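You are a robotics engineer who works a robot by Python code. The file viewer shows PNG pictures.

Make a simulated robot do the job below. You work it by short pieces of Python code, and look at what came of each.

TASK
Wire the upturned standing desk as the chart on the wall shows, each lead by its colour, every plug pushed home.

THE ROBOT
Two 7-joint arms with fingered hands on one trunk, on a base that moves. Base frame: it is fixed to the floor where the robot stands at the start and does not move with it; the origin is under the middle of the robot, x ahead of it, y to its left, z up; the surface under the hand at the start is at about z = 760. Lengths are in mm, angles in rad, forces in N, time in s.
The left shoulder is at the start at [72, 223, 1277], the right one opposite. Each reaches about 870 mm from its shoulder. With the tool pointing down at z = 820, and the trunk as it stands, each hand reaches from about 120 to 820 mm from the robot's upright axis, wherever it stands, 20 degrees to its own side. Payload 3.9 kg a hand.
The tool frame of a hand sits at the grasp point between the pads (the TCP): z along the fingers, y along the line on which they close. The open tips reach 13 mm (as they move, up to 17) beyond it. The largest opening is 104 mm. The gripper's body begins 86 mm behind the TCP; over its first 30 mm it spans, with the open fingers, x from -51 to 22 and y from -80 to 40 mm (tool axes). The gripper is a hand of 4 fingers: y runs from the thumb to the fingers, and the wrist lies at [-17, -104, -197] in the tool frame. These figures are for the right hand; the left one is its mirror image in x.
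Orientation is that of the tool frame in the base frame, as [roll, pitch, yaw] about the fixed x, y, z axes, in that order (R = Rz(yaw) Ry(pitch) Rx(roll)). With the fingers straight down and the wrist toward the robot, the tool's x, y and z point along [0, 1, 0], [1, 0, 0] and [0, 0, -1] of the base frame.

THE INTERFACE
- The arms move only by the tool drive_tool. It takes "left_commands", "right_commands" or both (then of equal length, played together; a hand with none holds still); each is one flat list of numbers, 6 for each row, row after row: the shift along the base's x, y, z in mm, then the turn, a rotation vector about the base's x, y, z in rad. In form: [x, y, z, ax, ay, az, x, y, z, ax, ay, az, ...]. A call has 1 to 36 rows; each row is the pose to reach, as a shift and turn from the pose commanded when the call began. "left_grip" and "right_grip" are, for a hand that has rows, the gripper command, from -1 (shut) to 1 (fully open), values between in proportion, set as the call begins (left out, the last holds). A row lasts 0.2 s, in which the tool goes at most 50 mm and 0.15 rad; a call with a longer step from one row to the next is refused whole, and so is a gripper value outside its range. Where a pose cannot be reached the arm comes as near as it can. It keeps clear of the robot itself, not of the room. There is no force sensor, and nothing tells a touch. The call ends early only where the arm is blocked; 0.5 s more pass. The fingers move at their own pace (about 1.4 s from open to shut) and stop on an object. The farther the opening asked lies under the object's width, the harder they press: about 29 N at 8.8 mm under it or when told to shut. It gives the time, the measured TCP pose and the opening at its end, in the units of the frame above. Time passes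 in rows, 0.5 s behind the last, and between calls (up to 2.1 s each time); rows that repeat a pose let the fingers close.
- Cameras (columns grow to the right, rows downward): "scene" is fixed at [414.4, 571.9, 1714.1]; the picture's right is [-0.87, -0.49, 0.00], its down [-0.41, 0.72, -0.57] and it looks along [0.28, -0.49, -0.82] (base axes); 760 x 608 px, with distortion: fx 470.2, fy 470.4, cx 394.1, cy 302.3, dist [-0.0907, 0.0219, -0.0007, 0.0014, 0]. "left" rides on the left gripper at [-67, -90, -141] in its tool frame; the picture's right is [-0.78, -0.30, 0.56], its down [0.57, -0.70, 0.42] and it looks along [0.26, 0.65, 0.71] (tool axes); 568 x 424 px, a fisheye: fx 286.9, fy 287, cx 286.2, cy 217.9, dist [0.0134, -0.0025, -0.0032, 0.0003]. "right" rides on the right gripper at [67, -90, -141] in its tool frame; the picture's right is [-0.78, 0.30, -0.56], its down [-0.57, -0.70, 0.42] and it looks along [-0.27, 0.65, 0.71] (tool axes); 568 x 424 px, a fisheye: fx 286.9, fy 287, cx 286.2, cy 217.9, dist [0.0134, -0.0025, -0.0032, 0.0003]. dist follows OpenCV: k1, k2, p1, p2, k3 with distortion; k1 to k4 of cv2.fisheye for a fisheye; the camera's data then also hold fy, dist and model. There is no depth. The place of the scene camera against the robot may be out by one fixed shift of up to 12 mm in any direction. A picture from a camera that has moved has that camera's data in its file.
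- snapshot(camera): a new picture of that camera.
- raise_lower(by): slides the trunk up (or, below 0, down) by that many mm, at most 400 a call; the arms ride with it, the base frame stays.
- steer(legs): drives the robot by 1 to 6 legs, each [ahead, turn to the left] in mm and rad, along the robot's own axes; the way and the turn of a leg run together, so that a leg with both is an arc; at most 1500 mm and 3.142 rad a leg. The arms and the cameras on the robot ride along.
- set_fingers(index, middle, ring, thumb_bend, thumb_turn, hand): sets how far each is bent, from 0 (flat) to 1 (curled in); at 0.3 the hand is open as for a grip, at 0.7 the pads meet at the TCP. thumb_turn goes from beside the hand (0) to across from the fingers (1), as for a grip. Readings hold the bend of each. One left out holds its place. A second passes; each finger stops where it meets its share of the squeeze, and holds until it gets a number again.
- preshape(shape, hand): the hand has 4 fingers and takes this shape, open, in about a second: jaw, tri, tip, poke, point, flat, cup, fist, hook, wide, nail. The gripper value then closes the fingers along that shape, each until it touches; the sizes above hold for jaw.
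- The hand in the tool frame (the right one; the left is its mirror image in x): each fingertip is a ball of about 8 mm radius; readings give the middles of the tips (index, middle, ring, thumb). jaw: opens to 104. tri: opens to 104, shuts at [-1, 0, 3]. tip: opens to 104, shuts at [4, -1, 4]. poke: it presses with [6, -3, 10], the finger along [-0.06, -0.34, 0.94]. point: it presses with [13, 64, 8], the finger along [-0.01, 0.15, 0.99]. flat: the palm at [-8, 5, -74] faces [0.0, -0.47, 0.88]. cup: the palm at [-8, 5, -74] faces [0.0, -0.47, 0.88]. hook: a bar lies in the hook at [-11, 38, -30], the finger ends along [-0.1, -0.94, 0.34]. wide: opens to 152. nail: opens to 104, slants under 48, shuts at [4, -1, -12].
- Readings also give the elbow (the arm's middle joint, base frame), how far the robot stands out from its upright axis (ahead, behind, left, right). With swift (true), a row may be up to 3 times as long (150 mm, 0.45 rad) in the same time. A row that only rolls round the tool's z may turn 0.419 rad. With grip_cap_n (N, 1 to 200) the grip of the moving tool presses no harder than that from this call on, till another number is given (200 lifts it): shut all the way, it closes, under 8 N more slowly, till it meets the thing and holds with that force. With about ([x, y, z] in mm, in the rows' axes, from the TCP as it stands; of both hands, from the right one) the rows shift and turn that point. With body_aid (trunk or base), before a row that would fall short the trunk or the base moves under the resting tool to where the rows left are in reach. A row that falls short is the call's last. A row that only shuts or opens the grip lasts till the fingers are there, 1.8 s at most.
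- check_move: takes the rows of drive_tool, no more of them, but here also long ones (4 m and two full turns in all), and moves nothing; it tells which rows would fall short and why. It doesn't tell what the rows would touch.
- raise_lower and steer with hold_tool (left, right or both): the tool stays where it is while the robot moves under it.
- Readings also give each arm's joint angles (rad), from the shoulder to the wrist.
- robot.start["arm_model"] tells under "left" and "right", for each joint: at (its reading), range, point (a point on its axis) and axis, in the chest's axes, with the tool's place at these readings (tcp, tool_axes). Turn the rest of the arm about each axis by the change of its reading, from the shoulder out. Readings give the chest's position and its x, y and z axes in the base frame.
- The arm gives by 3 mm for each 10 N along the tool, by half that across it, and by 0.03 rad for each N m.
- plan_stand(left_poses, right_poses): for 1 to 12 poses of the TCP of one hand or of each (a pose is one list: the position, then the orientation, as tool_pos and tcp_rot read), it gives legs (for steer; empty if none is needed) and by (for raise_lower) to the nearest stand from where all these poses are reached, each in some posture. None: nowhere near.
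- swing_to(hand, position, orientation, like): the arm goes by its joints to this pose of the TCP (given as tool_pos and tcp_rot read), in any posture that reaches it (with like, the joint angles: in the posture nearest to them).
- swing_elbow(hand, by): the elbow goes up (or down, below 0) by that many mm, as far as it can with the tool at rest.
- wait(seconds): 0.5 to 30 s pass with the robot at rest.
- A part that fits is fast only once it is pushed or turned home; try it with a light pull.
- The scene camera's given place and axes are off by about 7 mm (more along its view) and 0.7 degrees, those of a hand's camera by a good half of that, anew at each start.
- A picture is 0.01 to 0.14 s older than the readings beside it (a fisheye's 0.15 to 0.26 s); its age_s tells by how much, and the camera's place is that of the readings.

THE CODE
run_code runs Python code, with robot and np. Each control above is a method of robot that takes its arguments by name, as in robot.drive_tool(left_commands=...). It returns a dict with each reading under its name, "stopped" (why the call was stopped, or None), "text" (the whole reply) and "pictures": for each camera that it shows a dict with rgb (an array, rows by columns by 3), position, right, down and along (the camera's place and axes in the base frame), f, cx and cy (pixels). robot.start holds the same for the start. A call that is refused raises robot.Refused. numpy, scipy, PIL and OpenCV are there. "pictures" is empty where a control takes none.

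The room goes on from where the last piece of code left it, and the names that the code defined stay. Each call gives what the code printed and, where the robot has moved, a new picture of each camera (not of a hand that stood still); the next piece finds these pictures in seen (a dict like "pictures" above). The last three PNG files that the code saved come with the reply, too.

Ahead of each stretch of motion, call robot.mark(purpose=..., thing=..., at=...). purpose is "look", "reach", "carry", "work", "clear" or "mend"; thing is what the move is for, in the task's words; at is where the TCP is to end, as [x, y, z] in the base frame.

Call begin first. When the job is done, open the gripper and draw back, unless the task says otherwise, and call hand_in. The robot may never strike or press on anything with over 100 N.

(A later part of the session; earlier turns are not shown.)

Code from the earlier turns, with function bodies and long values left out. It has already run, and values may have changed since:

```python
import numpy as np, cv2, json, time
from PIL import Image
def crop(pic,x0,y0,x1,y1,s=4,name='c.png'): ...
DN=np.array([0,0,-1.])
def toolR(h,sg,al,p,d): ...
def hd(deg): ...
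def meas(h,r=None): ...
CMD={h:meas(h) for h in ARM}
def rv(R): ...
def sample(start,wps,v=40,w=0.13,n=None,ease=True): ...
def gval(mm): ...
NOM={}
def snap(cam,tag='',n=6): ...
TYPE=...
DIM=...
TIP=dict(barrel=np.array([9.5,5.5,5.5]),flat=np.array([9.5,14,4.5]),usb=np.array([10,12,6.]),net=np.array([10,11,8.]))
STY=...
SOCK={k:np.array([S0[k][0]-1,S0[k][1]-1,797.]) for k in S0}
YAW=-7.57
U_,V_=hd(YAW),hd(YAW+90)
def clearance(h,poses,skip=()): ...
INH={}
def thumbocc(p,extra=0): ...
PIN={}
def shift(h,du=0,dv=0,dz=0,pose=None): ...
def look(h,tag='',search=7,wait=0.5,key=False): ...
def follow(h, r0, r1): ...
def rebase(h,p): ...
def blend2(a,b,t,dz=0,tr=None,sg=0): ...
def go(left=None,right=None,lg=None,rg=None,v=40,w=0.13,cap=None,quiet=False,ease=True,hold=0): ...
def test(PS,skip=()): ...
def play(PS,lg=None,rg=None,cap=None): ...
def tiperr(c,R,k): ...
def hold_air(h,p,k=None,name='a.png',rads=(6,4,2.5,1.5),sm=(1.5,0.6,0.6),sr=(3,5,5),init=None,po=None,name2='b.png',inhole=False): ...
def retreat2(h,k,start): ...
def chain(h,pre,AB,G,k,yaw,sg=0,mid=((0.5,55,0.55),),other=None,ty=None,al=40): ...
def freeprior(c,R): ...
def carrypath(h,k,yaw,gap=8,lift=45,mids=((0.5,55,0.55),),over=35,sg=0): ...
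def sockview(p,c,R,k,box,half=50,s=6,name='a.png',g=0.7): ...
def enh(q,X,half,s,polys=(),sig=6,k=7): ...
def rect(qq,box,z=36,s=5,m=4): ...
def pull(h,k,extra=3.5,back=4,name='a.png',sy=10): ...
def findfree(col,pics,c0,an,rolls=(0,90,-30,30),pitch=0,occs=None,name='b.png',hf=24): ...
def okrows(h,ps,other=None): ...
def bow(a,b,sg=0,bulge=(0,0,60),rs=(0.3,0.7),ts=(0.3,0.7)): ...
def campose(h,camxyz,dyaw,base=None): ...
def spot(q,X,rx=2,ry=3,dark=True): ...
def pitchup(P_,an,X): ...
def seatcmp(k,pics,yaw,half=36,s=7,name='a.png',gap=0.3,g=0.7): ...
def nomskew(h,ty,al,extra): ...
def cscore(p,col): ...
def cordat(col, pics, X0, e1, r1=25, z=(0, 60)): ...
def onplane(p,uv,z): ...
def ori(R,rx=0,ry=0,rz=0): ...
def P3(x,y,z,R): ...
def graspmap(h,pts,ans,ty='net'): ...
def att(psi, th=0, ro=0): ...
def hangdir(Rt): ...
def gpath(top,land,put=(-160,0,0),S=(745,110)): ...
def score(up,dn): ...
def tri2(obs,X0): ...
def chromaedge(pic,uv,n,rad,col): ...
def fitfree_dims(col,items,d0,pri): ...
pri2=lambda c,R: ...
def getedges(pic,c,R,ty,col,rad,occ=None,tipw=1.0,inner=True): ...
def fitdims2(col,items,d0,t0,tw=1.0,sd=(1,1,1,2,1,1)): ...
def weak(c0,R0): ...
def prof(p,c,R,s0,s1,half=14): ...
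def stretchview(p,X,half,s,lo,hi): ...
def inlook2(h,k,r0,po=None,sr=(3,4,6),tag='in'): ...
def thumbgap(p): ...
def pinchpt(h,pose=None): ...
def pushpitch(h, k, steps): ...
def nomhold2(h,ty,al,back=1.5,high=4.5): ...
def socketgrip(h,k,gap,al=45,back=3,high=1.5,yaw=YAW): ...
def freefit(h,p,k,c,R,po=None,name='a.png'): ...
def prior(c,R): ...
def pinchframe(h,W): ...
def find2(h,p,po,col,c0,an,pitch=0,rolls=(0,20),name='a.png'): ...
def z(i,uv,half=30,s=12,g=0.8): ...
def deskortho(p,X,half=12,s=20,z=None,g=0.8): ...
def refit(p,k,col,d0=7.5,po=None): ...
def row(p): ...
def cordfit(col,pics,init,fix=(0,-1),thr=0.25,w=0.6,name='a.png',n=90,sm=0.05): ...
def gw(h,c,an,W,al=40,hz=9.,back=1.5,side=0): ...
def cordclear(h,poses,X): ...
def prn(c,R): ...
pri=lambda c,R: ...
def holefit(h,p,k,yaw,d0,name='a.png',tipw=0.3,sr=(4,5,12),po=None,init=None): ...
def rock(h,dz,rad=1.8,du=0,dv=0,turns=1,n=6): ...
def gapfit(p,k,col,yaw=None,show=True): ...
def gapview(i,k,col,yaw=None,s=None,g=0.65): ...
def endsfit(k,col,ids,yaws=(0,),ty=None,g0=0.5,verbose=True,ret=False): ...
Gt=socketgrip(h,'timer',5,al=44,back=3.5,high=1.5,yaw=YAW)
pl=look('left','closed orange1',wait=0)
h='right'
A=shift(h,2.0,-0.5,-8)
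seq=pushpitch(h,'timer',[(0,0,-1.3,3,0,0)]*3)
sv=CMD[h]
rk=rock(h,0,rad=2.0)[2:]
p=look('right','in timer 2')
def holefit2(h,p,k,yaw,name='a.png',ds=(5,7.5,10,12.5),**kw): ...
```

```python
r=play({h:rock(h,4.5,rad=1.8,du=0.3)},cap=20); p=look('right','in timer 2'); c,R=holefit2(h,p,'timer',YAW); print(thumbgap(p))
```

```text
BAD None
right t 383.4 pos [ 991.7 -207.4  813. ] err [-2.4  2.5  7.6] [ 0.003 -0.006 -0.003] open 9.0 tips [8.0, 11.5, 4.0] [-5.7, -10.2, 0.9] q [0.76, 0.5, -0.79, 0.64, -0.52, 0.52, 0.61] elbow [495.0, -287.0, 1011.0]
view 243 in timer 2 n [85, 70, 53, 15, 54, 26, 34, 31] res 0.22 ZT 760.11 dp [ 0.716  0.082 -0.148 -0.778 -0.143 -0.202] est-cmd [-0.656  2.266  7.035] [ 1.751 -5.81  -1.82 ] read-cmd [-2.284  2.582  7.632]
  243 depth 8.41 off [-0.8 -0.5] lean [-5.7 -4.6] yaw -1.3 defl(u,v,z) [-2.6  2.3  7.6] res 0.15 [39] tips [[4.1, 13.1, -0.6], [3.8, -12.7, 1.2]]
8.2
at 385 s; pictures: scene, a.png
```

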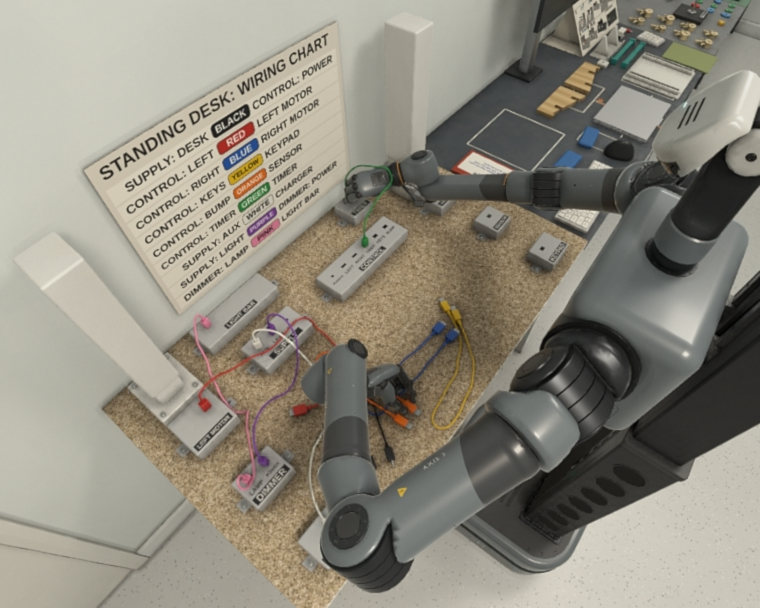

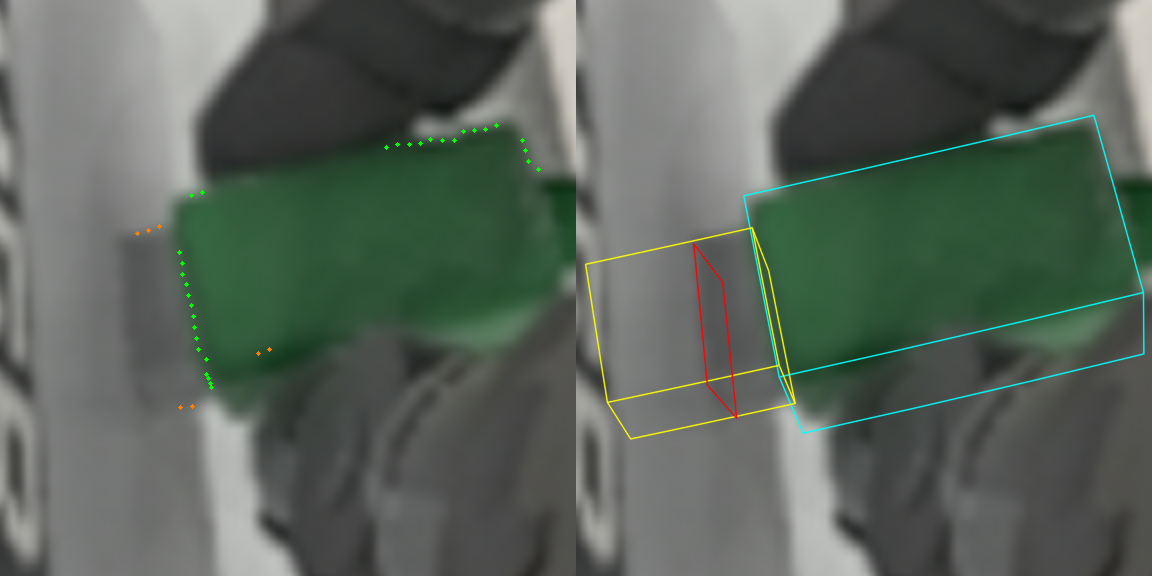

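```python
U0=(meas(h)[0]-[0,0,0.8],CMD[h][1])
def shouldergrip(h,k,depth,al=44,yaw=YAW,above=9.5,high=0.5,W=6):
    ty=STY[k]; c0,Rs=pinchframe(h,W); R_=toolR(h,1,al,DN,hd(yaw))@Rs.T
    X=SOCK[k]+[0,0,TIP[ty][0]-depth+DIM[ty][0]+above]-hd(yaw)*high
    return (X-R_@c0,R_)
S=shouldergrip(h,'timer',8.4); print(S[0],Gt[0],np.degrees(rv(S[1]@Gt[1].T)),np.degrees(rv(S[1]@CMD[h][1].T)))
print(okrows(h,[U0,S,shift(h,2,0,-24,S)])); clearance(h,[U0,S,shift(h,0,0,-8,S)],skip=('timer',))
```

```text
[ 992.675 -208.163  843.006] [ 991.739 -207.33   823.716] [ 7.012 -0.476 -5.182] [-1.819 -0.13  -1.346]
(True, 'every row is in reach\nright')
 clear: [('thumbIP', (8.2, 'timer', 0)), ('wrist5', (18.1, 'rmotor', 0)), ('idxDIP', (20.1, 'timer', 0)), ('wrist', (24.8, 'Rcol', 0)), ('thumbbase', (30.4, 'timer', 0))]
 ik: maxerr 0.0 0.000 minmargin 0.61 qend [ 0.758  0.583 -0.833  0.778 -0.58   0.424  0.728] elbow [ 486. -309. 1022.]
at 387 s; pictures: scene
```

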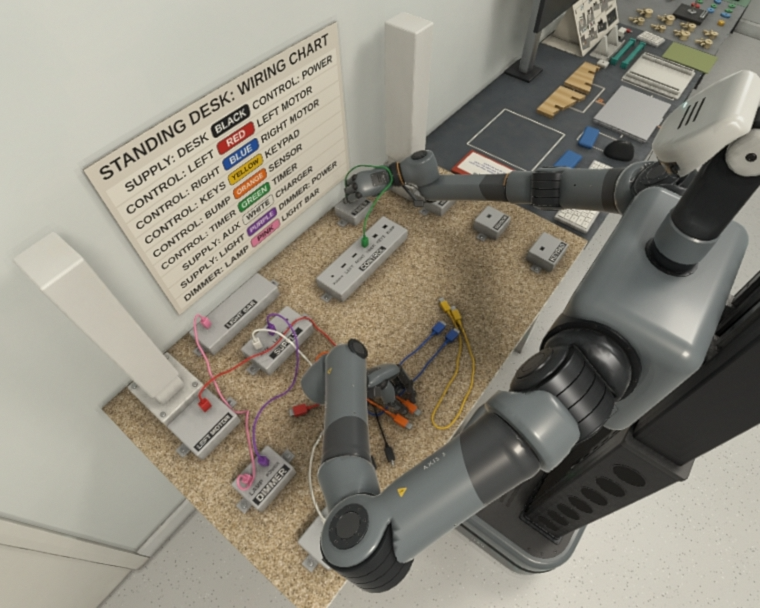

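```python
robot.mark(purpose='mend',thing='fingertips onto the shoulders of the green plug in TIMER',at=S[0].tolist())
S=(S[0]-[0.3,0.8,0.5],S[1])
r=play({h:[U0,U0,U0]+sample(U0,[S],n=3)},rg=gval(22))
r=go(right=[S],rg=-1,cap=12,hold=1)
p=look('right','shoulder timer'); c,R=holefit2(h,p,'timer',YAW)
```

```text
right t 389.0 pos [ 992.3 -208.4  843.5] err [-0.1  0.6  1. ] [ 0.001  0.002 -0.003] open 24.6 tips [8.9, 17.4, 4.2] [0.9, -20.4, 2.6] q [0.76, 0.62, -0.85, 0.84, -0.59, 0.4, 0.78] elbow [485.0, -317.0, 1028.0]
right t 391.0 pos [ 992.4 -208.4  843.4] err [0.  0.6 0.9] [ 0.004  0.004 -0.002] open 1.8 tips [8.1, 9.1, 3.7] [-1.1, -5.1, 2.3] q [0.76, 0.62, -0.85, 0.83, -0.59, 0.4, 0.78] elbow [485.0, -320.0, 1027.0]
view 244 shoulder timer n [106, 85, 71, 59, 27, 53, 34, 38] res 0.20 ZT 760.12 dp [-0.118  0.021 -0.325 -1.122 -0.143 -0.41 ] est-cmd [-0.446  0.791  0.651] [ 2.508  3.334 -0.859] read-cmd [-0.075  0.363  0.694]
  244 depth 8.68 off [-0.6 -0.2] lean [-5.4 -4.5] yaw 0.8 defl(u,v,z) [-0.1  0.3  0.7] res 0.11 [116] tips [[-25.0, 6.8, -5.0], [-25.5, -9.2, -4.4]]
at 392 s; pictures: scene, right, a.png
```

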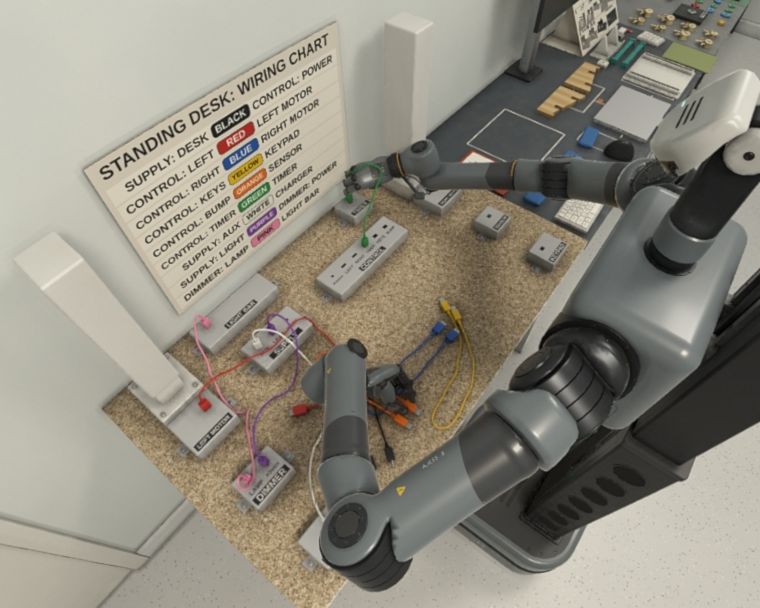

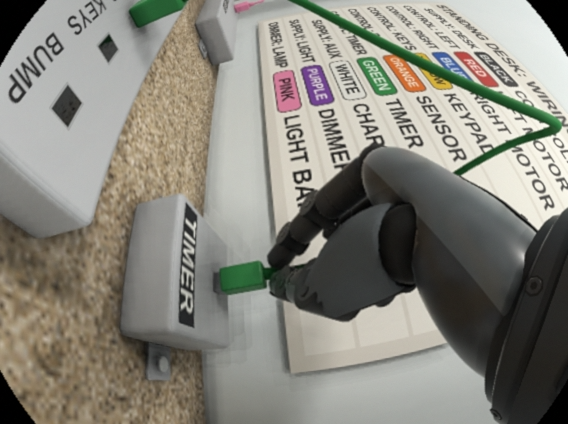

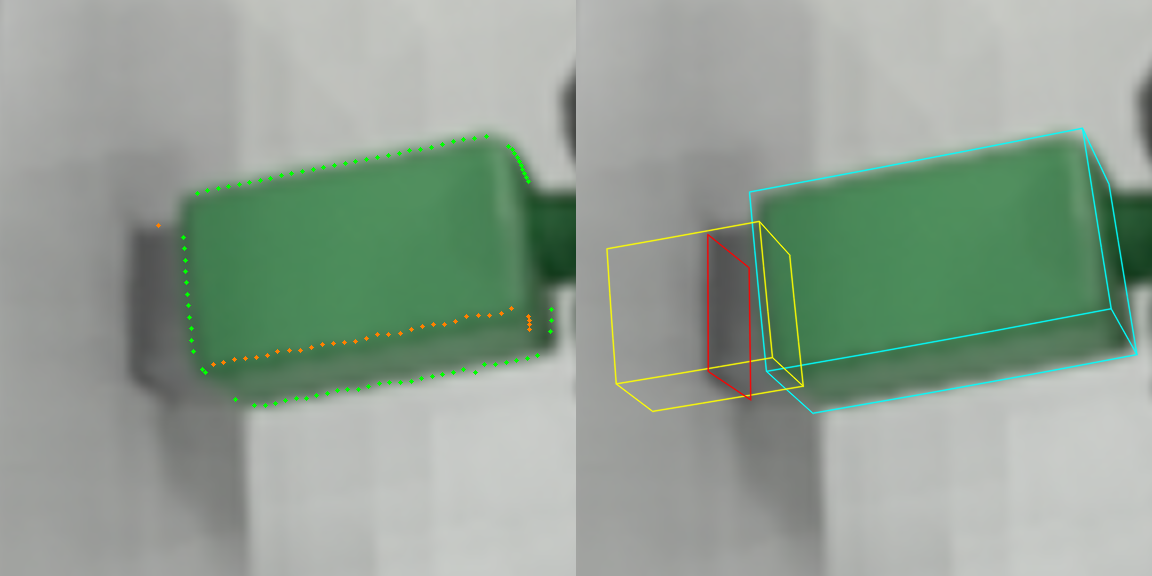

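```python
robot.mark(purpose='work',thing='push green plug home in TIMER',at=(CMD[h][0]-[0,0,10]).tolist())
A0=shift(h,0.8,-1.2,-1.5); A1=shift(h,1.0,-1.8,-6); A=shift(h,2.2,-2.4,-11); sv=CMD[h]; CMD[h]=A; rk=rock(h,4,rad=2.4,du=0.8); CMD[h]=sv
r=play({h:[A0,A0,A1,A]+rk},rg=gval(5.5)); p=look('right','in timer 3'); c,R=holefit2(h,p,'timer',YAW)
```

```text
BAD None
right t 394.7 pos [ 994.8 -210.4  835. ] err [-0.2  1.3  7.5] [ 0.01  -0.003  0.003] open 9.9 tips [8.0, 12.3, 4.6] [-1.2, -11.0, 2.4] q [0.76, 0.57, -0.83, 0.76, -0.57, 0.44, 0.71] elbow [489.0, -307.0, 1017.0]
view 245 in timer 3 n [102, 82, 63, 57, 27, 50, 32, 36] res 0.20 ZT 760.12 dp [-0.137  0.966 -0.279 -0.256 -0.204 -1.31 ] est-cmd [-0.319  2.573  7.768] [ 8.119 -3.652  1.959] read-cmd [-0.233  1.337  7.494]
  245 depth 8.59 off [-1.  -0.6] lean [-7.4 -7. ] yaw 0.0 defl(u,v,z) [-0.4  1.3  7.5] res 0.09 [93] tips [[-18.9, 8.8, -1.3], [-14.5, -15.9, -2.9]]
at 395 s; pictures: scene, right, a.png
```

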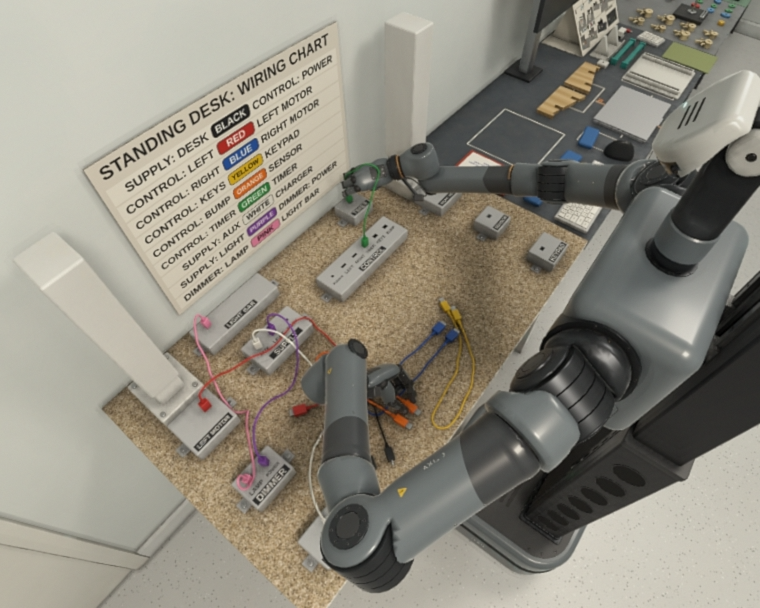

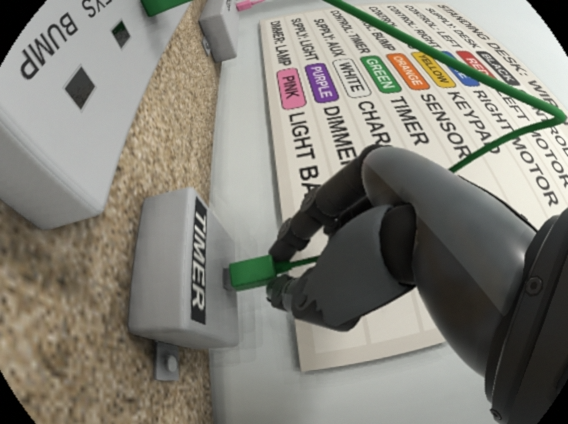

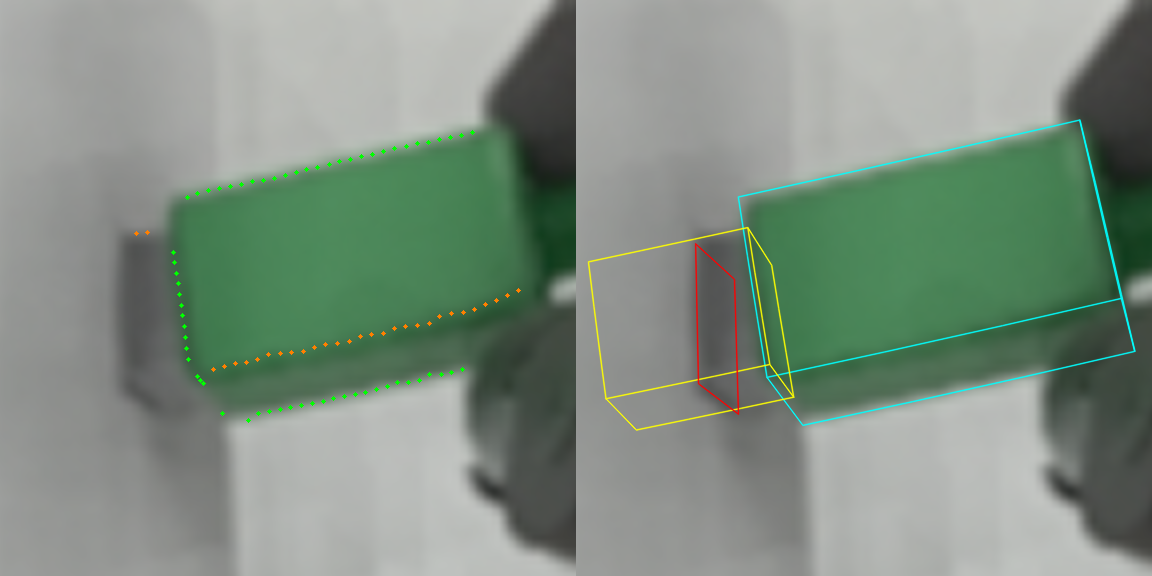

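```python
r=go(right=[shift(h,-4.5,-5.0,-2.5)],v=1.8,ease=False); p=look('right','in timer 3'); c,R=holefit2(h,p,'timer',YAW)
```

```text
right t 396.4 pos [ 990.1 -211.6  835.3] err [ 0.2  4.5 10.3] [ 0.013 -0.008  0.003] open 9.8 tips [7.2, 12.7, 4.4] [-1.1, -10.7, 2.3] q [0.74, 0.59, -0.82, 0.78, -0.57, 0.44, 0.71] elbow [484.0, -309.0, 1018.0]
view 246 in timer 3 n [104, 84, 58, 62, 28, 52, 32, 37] res 0.20 ZT 760.12 dp [ 0.063  0.179  0.092 -1.137  1.562  0.107] est-cmd [0.684 4.855 9.936] [11.542 -7.228  3.42 ] read-cmd [ 0.087  4.201 10.294]
  246 depth 9.15 off [-0.3 -0.2] lean [-2.6 -4.7] yaw 0.5 defl(u,v,z) [-0.5  4.2 10.3] res 0.09 [93] tips [[-19.1, 7.6, -1.6], [-15.1, -16.9, -3.9]]
at 397 s; pictures: scene, right, a.png
```

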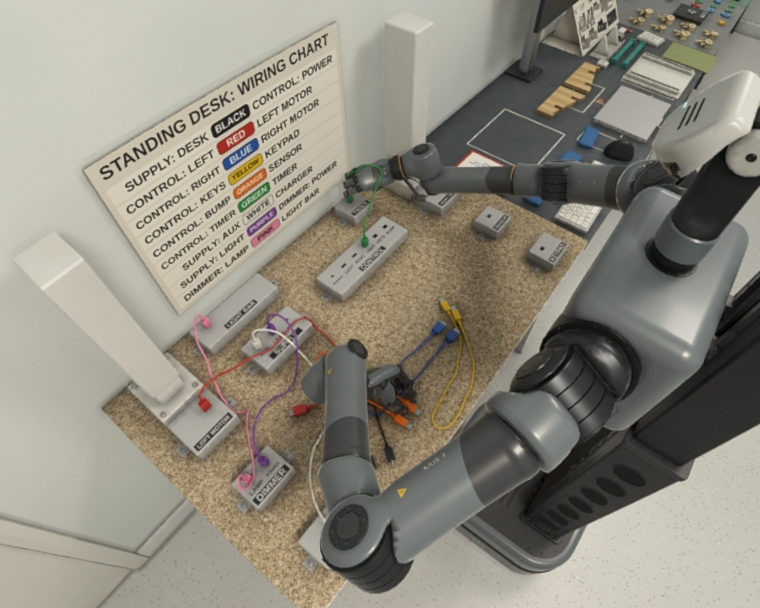

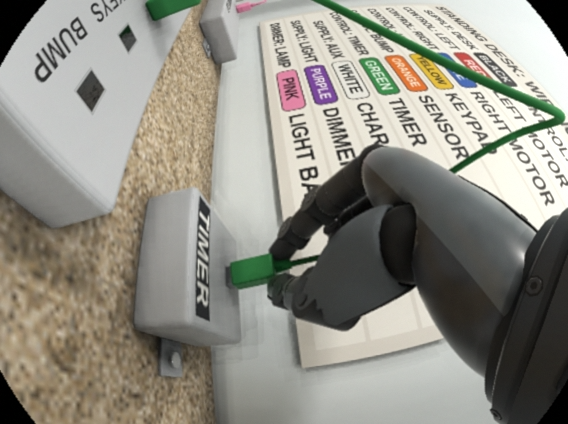

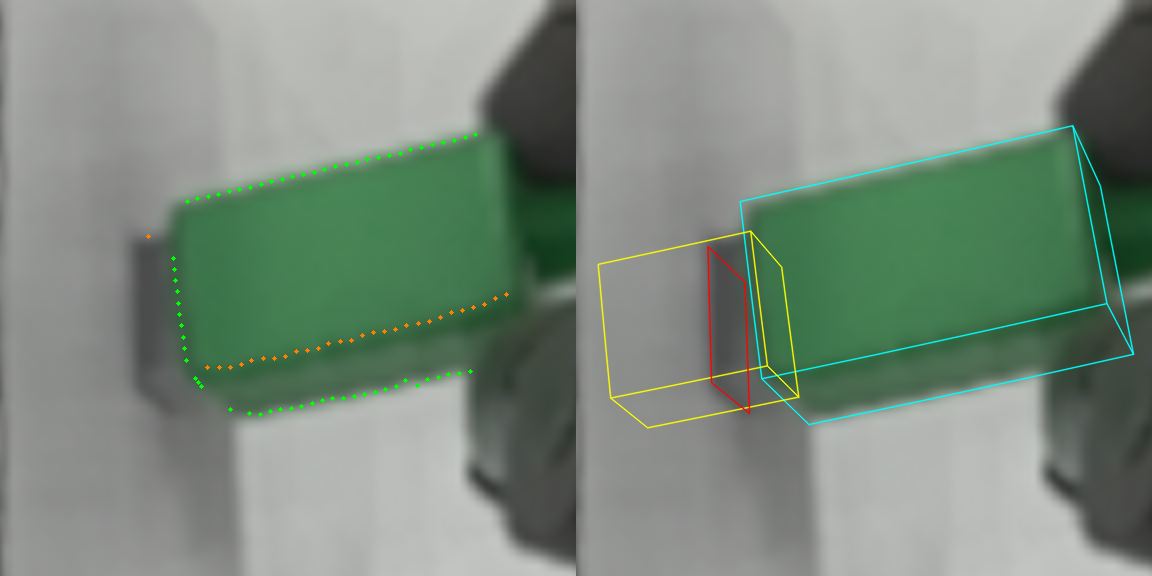

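```python
r=go(right=[shift(h,-1.8,-4.5,0)],v=1.6,ease=False); p=look('right','in timer 3'); c,R=holefit2(h,p,'timer',YAW)
```

```text
right t 398.0 pos [ 989.1 -215.5  834.8] err [1.6 4.8 9.8] [ 0.012 -0.006  0.002] open 9.4 tips [7.4, 14.5, 4.6] [0.1, -6.7, 1.0] q [0.73, 0.6, -0.81, 0.79, -0.56, 0.44, 0.71] elbow [481.0, -312.0, 1018.0]
view 247 in timer 3 n [106, 84, 63, 56, 51, 28, 34, 36] res 0.21 ZT 760.12 dp [-0.404  0.251 -0.507 -1.691  0.943 -0.066] est-cmd [0.949 4.733 7.47 ] [10.092 -5.336  2.411] read-cmd [1.564 4.824 9.794]
  247 depth 12.74 off [-0.4  0. ] lean [-2.3  0.3] yaw -0.7 defl(u,v,z) [0.9 5.  9.8] res 0.10 [92] tips [[-19.7, 8.4, -2.6], [-19.1, -14.1, -5.7]]
at 398 s; pictures: scene, right, a.png
```

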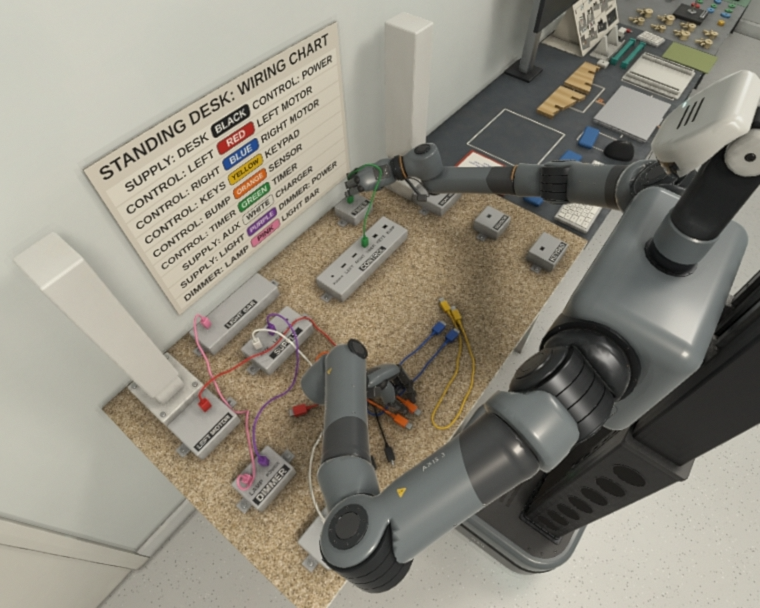

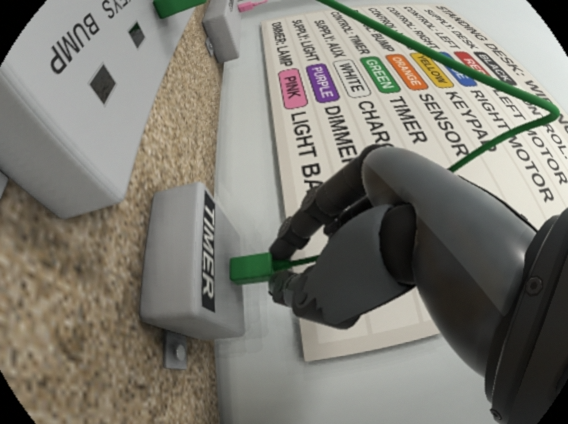

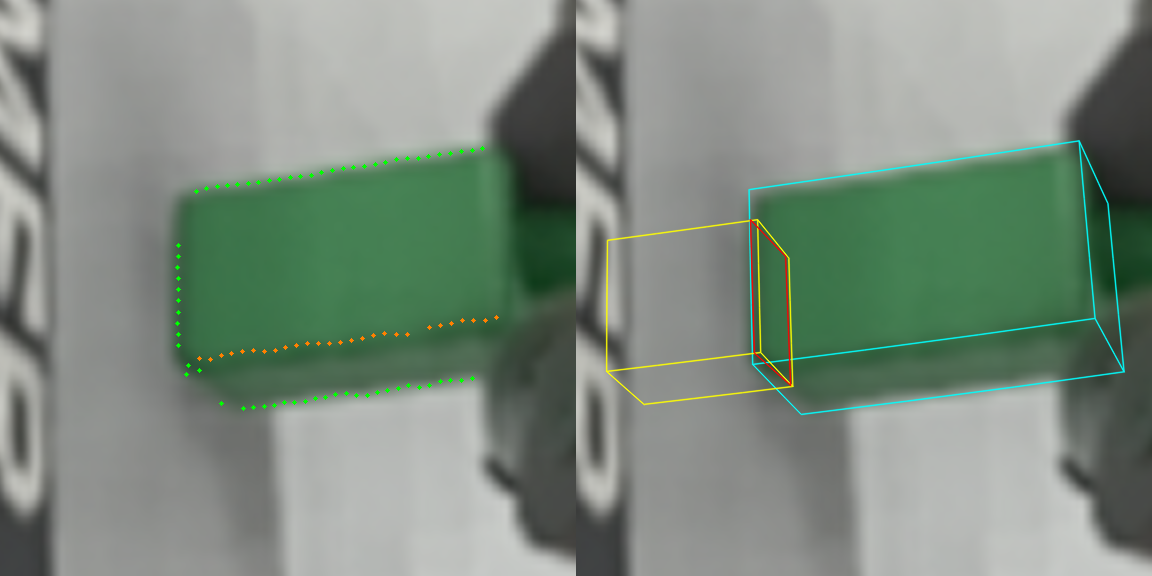

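```python
h='right'; R_=CMD[h][1]; m_=meas(h)[0]
U0=(m_+[0,0,3],R_); U1=(m_-U_*35+[0,2,4],R_); U2=(np.array([865,-192,832.]),R_)
Wt=gw('right',np.array([700,-175,0.]),140,15,38,130)
U3=(np.array([785,-182,850.]),blend2((m_,R_),Wt,0,0,0.15)[1])
PS={h:[U0,U0]+sample(U0,[U1,U2,U3,blend2(U3,Wt,0.55,10),Wt],v=36)}
test(PS,skip=('timer',)); print(Wt[0],'cam',Wt[0]+Wt[1]@NOM[h][0])
ps=snap('scene','now'); crop(ps,320,130,480,270,6,'a.png')
```

```text
right
 clear: [('wrist', (28.3, 'Rcol', 0)), ('flange', (33.8, 'Rcol', 0)), ('ringPIP', (34.8, 'wall', 1)), ('thumbIP', (35.2, 'timer', 0)), ('idxDIP', (40.5, 'control', 5))]
 ik: maxerr 0.0 0.000 minmargin 0.62 qend [ 1.341  1.349 -1.915  1.602 -0.348  0.777  2.355] elbow [ 428. -425. 1222.]
  19 rows; every row is in reach
[ 705.531 -179.264  890.365] cam [ 669.635 -243.232 1054.954]
at 398 s; pictures: scene, a.png
```

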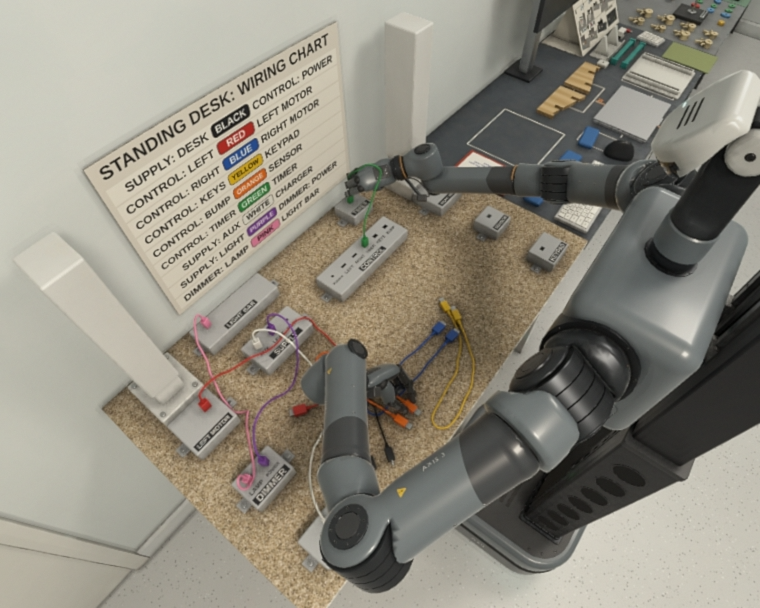

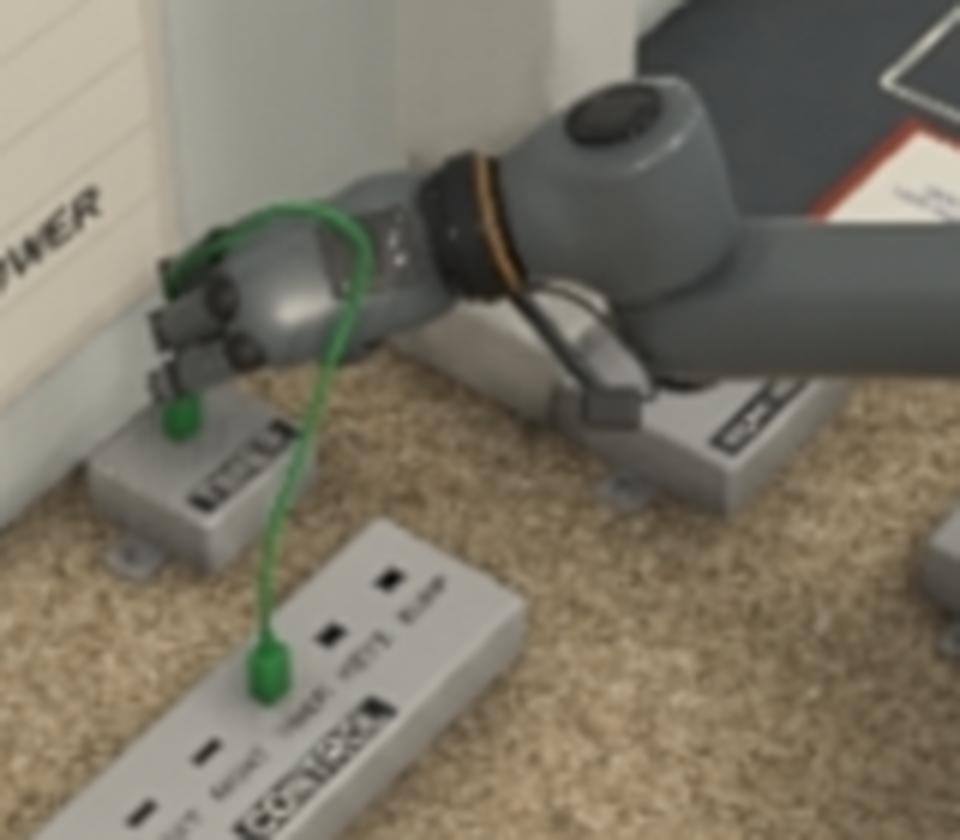

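```python
U2=(m_-U_*90+[0,6,0],R_)
robot.mark(purpose='clear',thing='green plug in TIMER',at=U2[0].tolist())
r=play({h:[U0,U0]+sample(U0,[U1,U2],v=26)},rg=gval(24))
p=look('right','after timer 3'); ps=snap('scene','now'); crop(ps,320,130,480,270,6,'a.png'); Image.fromarray(p['rgb']).resize((1136,848),Image.LANCZOS).save('b.png')
endsfit('timer','green',[p['id']]); endsfit('c_timer','green',[p['id']])
```

```text
right t 400.3 pos [ 899.5 -196.6  835.2] err [-0.4  1.   0.4] [ 0.002  0.004 -0.003] open 26.3 tips [9.7, 19.1, 3.7] [-0.4, -20.5, 3.3] q [0.49, 0.85, -0.83, 1.34, -0.66, 0.21, 0.87] elbow [402.0, -378.0, 1016.0]
view 249 after timer 3 n [116, 61, 78, 84, 6, 73, 38, 35, 26] res 0.23 ZT 760.12 dp [-0.652  0.242  0.12  -0.343 -0.357 -0.578] est-cmd [-0.253  1.391  1.026] [ 1.882  3.039 -1.541] read-cmd [-0.784  1.244  0.7  ]
Traceback (most recent call last):
  File "code308", line 5, in <module>
    endsfit('timer','green',[p['id']]); endsfit('c_timer','green',[p['id']])
    ~~~~~~~^^^^^^^^^^^^^^^^^^^^^^^^^^^
  File "code291", line 9, in endsfit
    (c,R),inf=fitpose(P,col,c0,R0,prior,rads=(3,2.5,2,1.5),occs=oc,tipw=0); out.append((inf['res']/(sum(inf['n'])+1),c,R,inf))
              ~~~~~~~^^^^^^^^^^^^^^^^^^^^^^^^^^^^^^^^^^^^^^^^^^^^^^^^^^^^^
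  File "code31", line 83, in fitpose
    C=np.linalg.inv(s.jac.T@s.jac); Jt=np.c_[np.eye(3),-skew(np.array([DIM[ty][0]/2+TIP[ty][0],0,0]))]
numpy.linalg.LinAlgError: Singular matrix
at 401 s; pictures: scene, right, a.png, b.png
```

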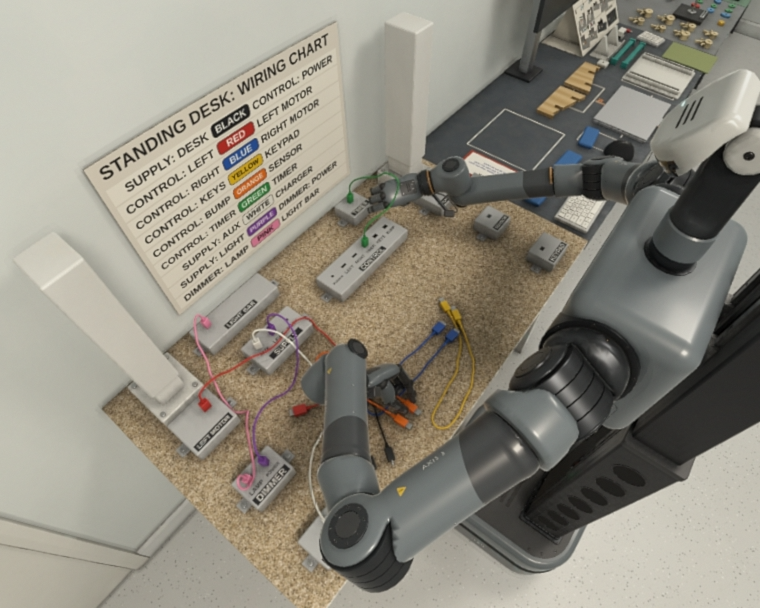

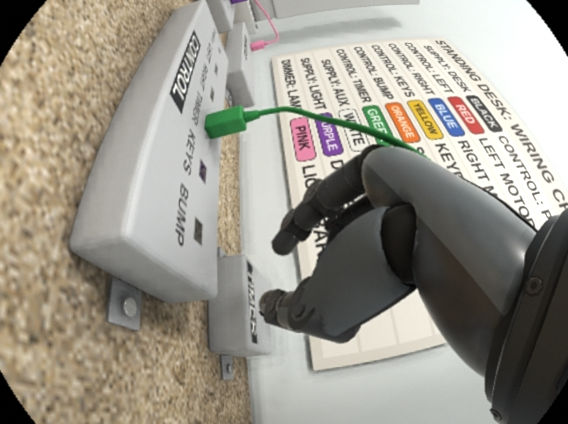

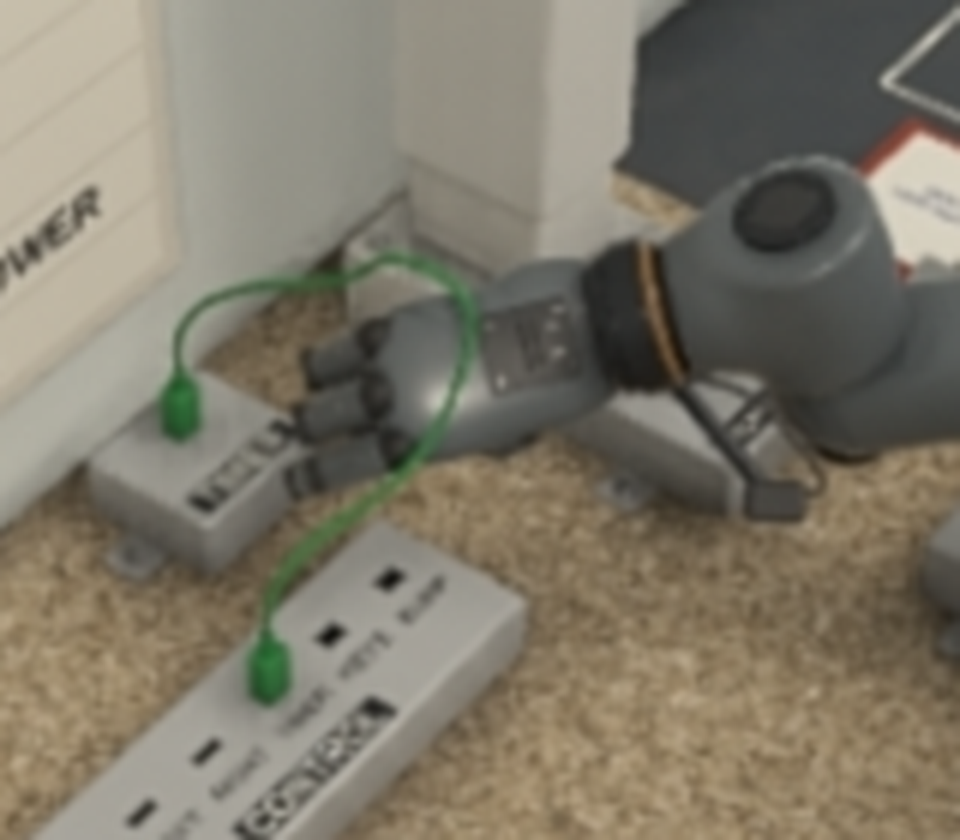

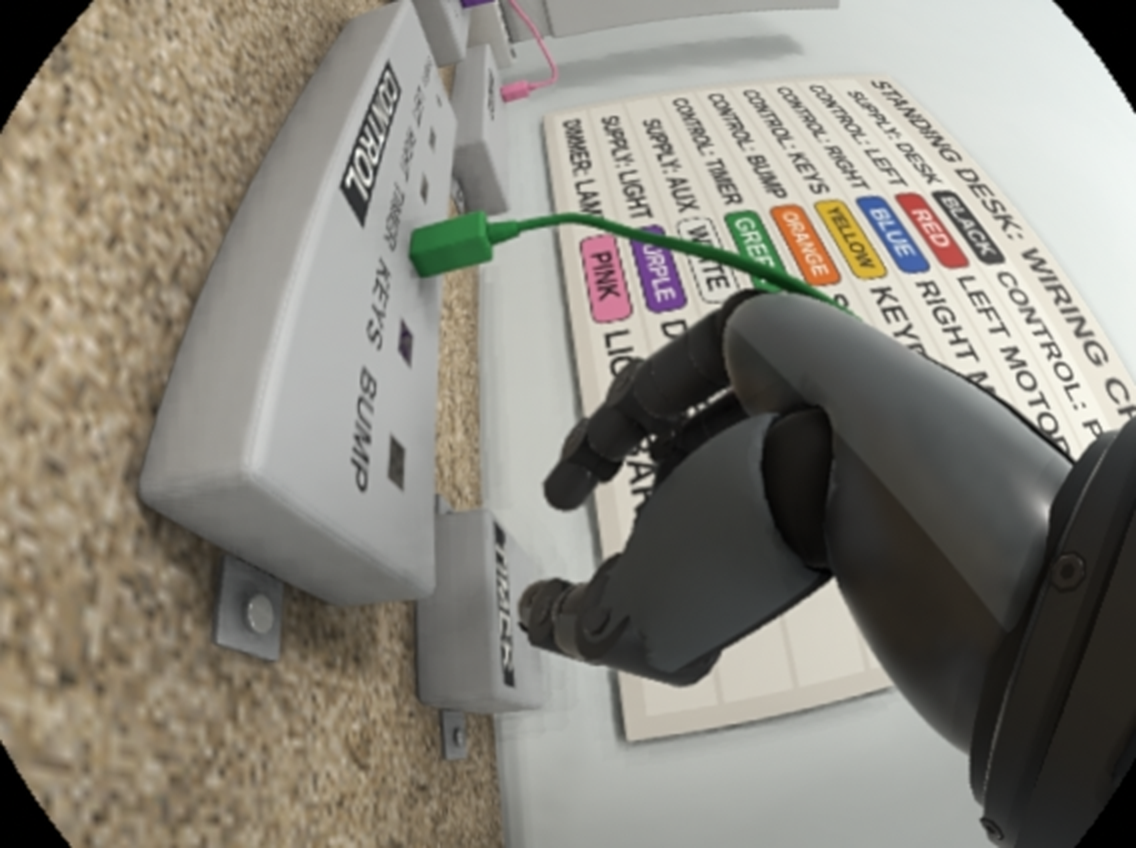

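```python
U3=(np.array([795,-184,832.]),blend2(CMD[h],Wt,0,0,0.08)[1])
L1=(CMD['left'][0]+[0,0,48],CMD['left'][1]); r_holdL=pl['r']
PS={h:sample(CMD[h],[U3,blend2(U3,Wt,0.55,8),Wt],v=38)}; PS['left']=[CMD['left']]*(len(PS[h])-5)+sample(CMD['left'],[L1],n=5)
if test(PS,skip=('timer',)):
    robot.mark(purpose='carry',thing='orange lead',at=L1[0].tolist())
    r=play(PS); pr=look('right','wait orange'); pl=look('left','lift orange1',wait=0); ps=snap('scene','now')
    INH['left']=follow('left',r_holdL,pl['r']); rebase('left',pl); cl,Rl=hold_air('left',pl,name='a.png')
    Image.fromarray(pr['rgb']).resize((1420,1060),Image.LANCZOS).save('b.png')
```

```text
right
 clear: [('thumbIP', (37.8, 'control', 1)), ('idxDIP', (40.7, 'control', 2)), ('wrist5', (47.7, 'sensor', 0)), ('idxPIP', (56.5, 'plug c_timer', 0)), ('thumbbase', (60.0, 'control', 0))]
 ik: maxerr 0.0 0.000 minmargin 0.60 qend [ 1.351  1.353 -1.93   1.616 -0.342  0.766  2.351] elbow [ 430. -427. 1224.]
left
 clear: [('ringPIP', (2.8, 'desk', 0)), ('idxDIP', (8.4, 'desk', 9)), ('midPIP', (12.1, 'desk', 9)), ('thumbIP', (20.2, 'desk', 0)), ('idxPIP', (22.2, 'desk', 0))]
 ik: maxerr 0.0 0.000 minmargin 0.40 qend [ 0.342  1.339 -0.765  2.117  1.961 -1.194 -0.507] elbow [ 451.  531. 1114.]
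  15 rows; every row is in reach
right t 404.3 pos [ 706.3 -178.9  892.1] err [0.8 0.4 1.7] [0.    0.004 0.   ] open 26.3 tips [9.7, 19.1, 3.7] [-0.4, -20.5, 3.3] q [1.44, 1.35, -2.04, 1.63, -0.27, 0.75, 2.31] elbow [437.0, -422.0, 1237.0]
left t 404.3 pos [571.9 221.  814.8] err [-0.6  1.  -0.6] [-0.    -0.001 -0.001] open 10.1 tips [-7.8, 11.5, 4.7] [-0.5, -14.7, 2.1] q [0.48, 1.4, -0.92, 2.12, 2.03, -1.12, -0.54] elbow [466.0, 530.0, 1137.0]
view 251 wait orange n [118, 79, 109, 79, 65, 123, 9, 14, 20, 15] res 0.18 ZT 760.12 dp [-0.744 -0.011 -0.248 -1.633 -1.025 -1.51 ] est-cmd [0.671 0.402 0.619] [-1.006  2.056 -0.29 ] read-cmd [ 0.769 -0.136  1.535]
view 252 lift orange1 n [58, 76, 70, 39, 42, 38] res 0.17 ZT 760.13 dp [ 1.295 -0.59   0.795  0.102 -0.545  1.203] est-cmd [0.177 0.619 0.789] [-0.037 -0.871  0.496] read-cmd [-0.579  1.01  -0.721]
pinch in plug frame [-3.88   0.578 -4.073]
 own res 0.26 [77] turn in hand [  4.8 -10.4  -3.8] slip [-0.66  1.15  0.25] sd tip [0.13 0.26 0.4 ] sd rot [1.2 0.7 0.5]
at 405 s; pictures: scene, right, left, a.png, b.png
```

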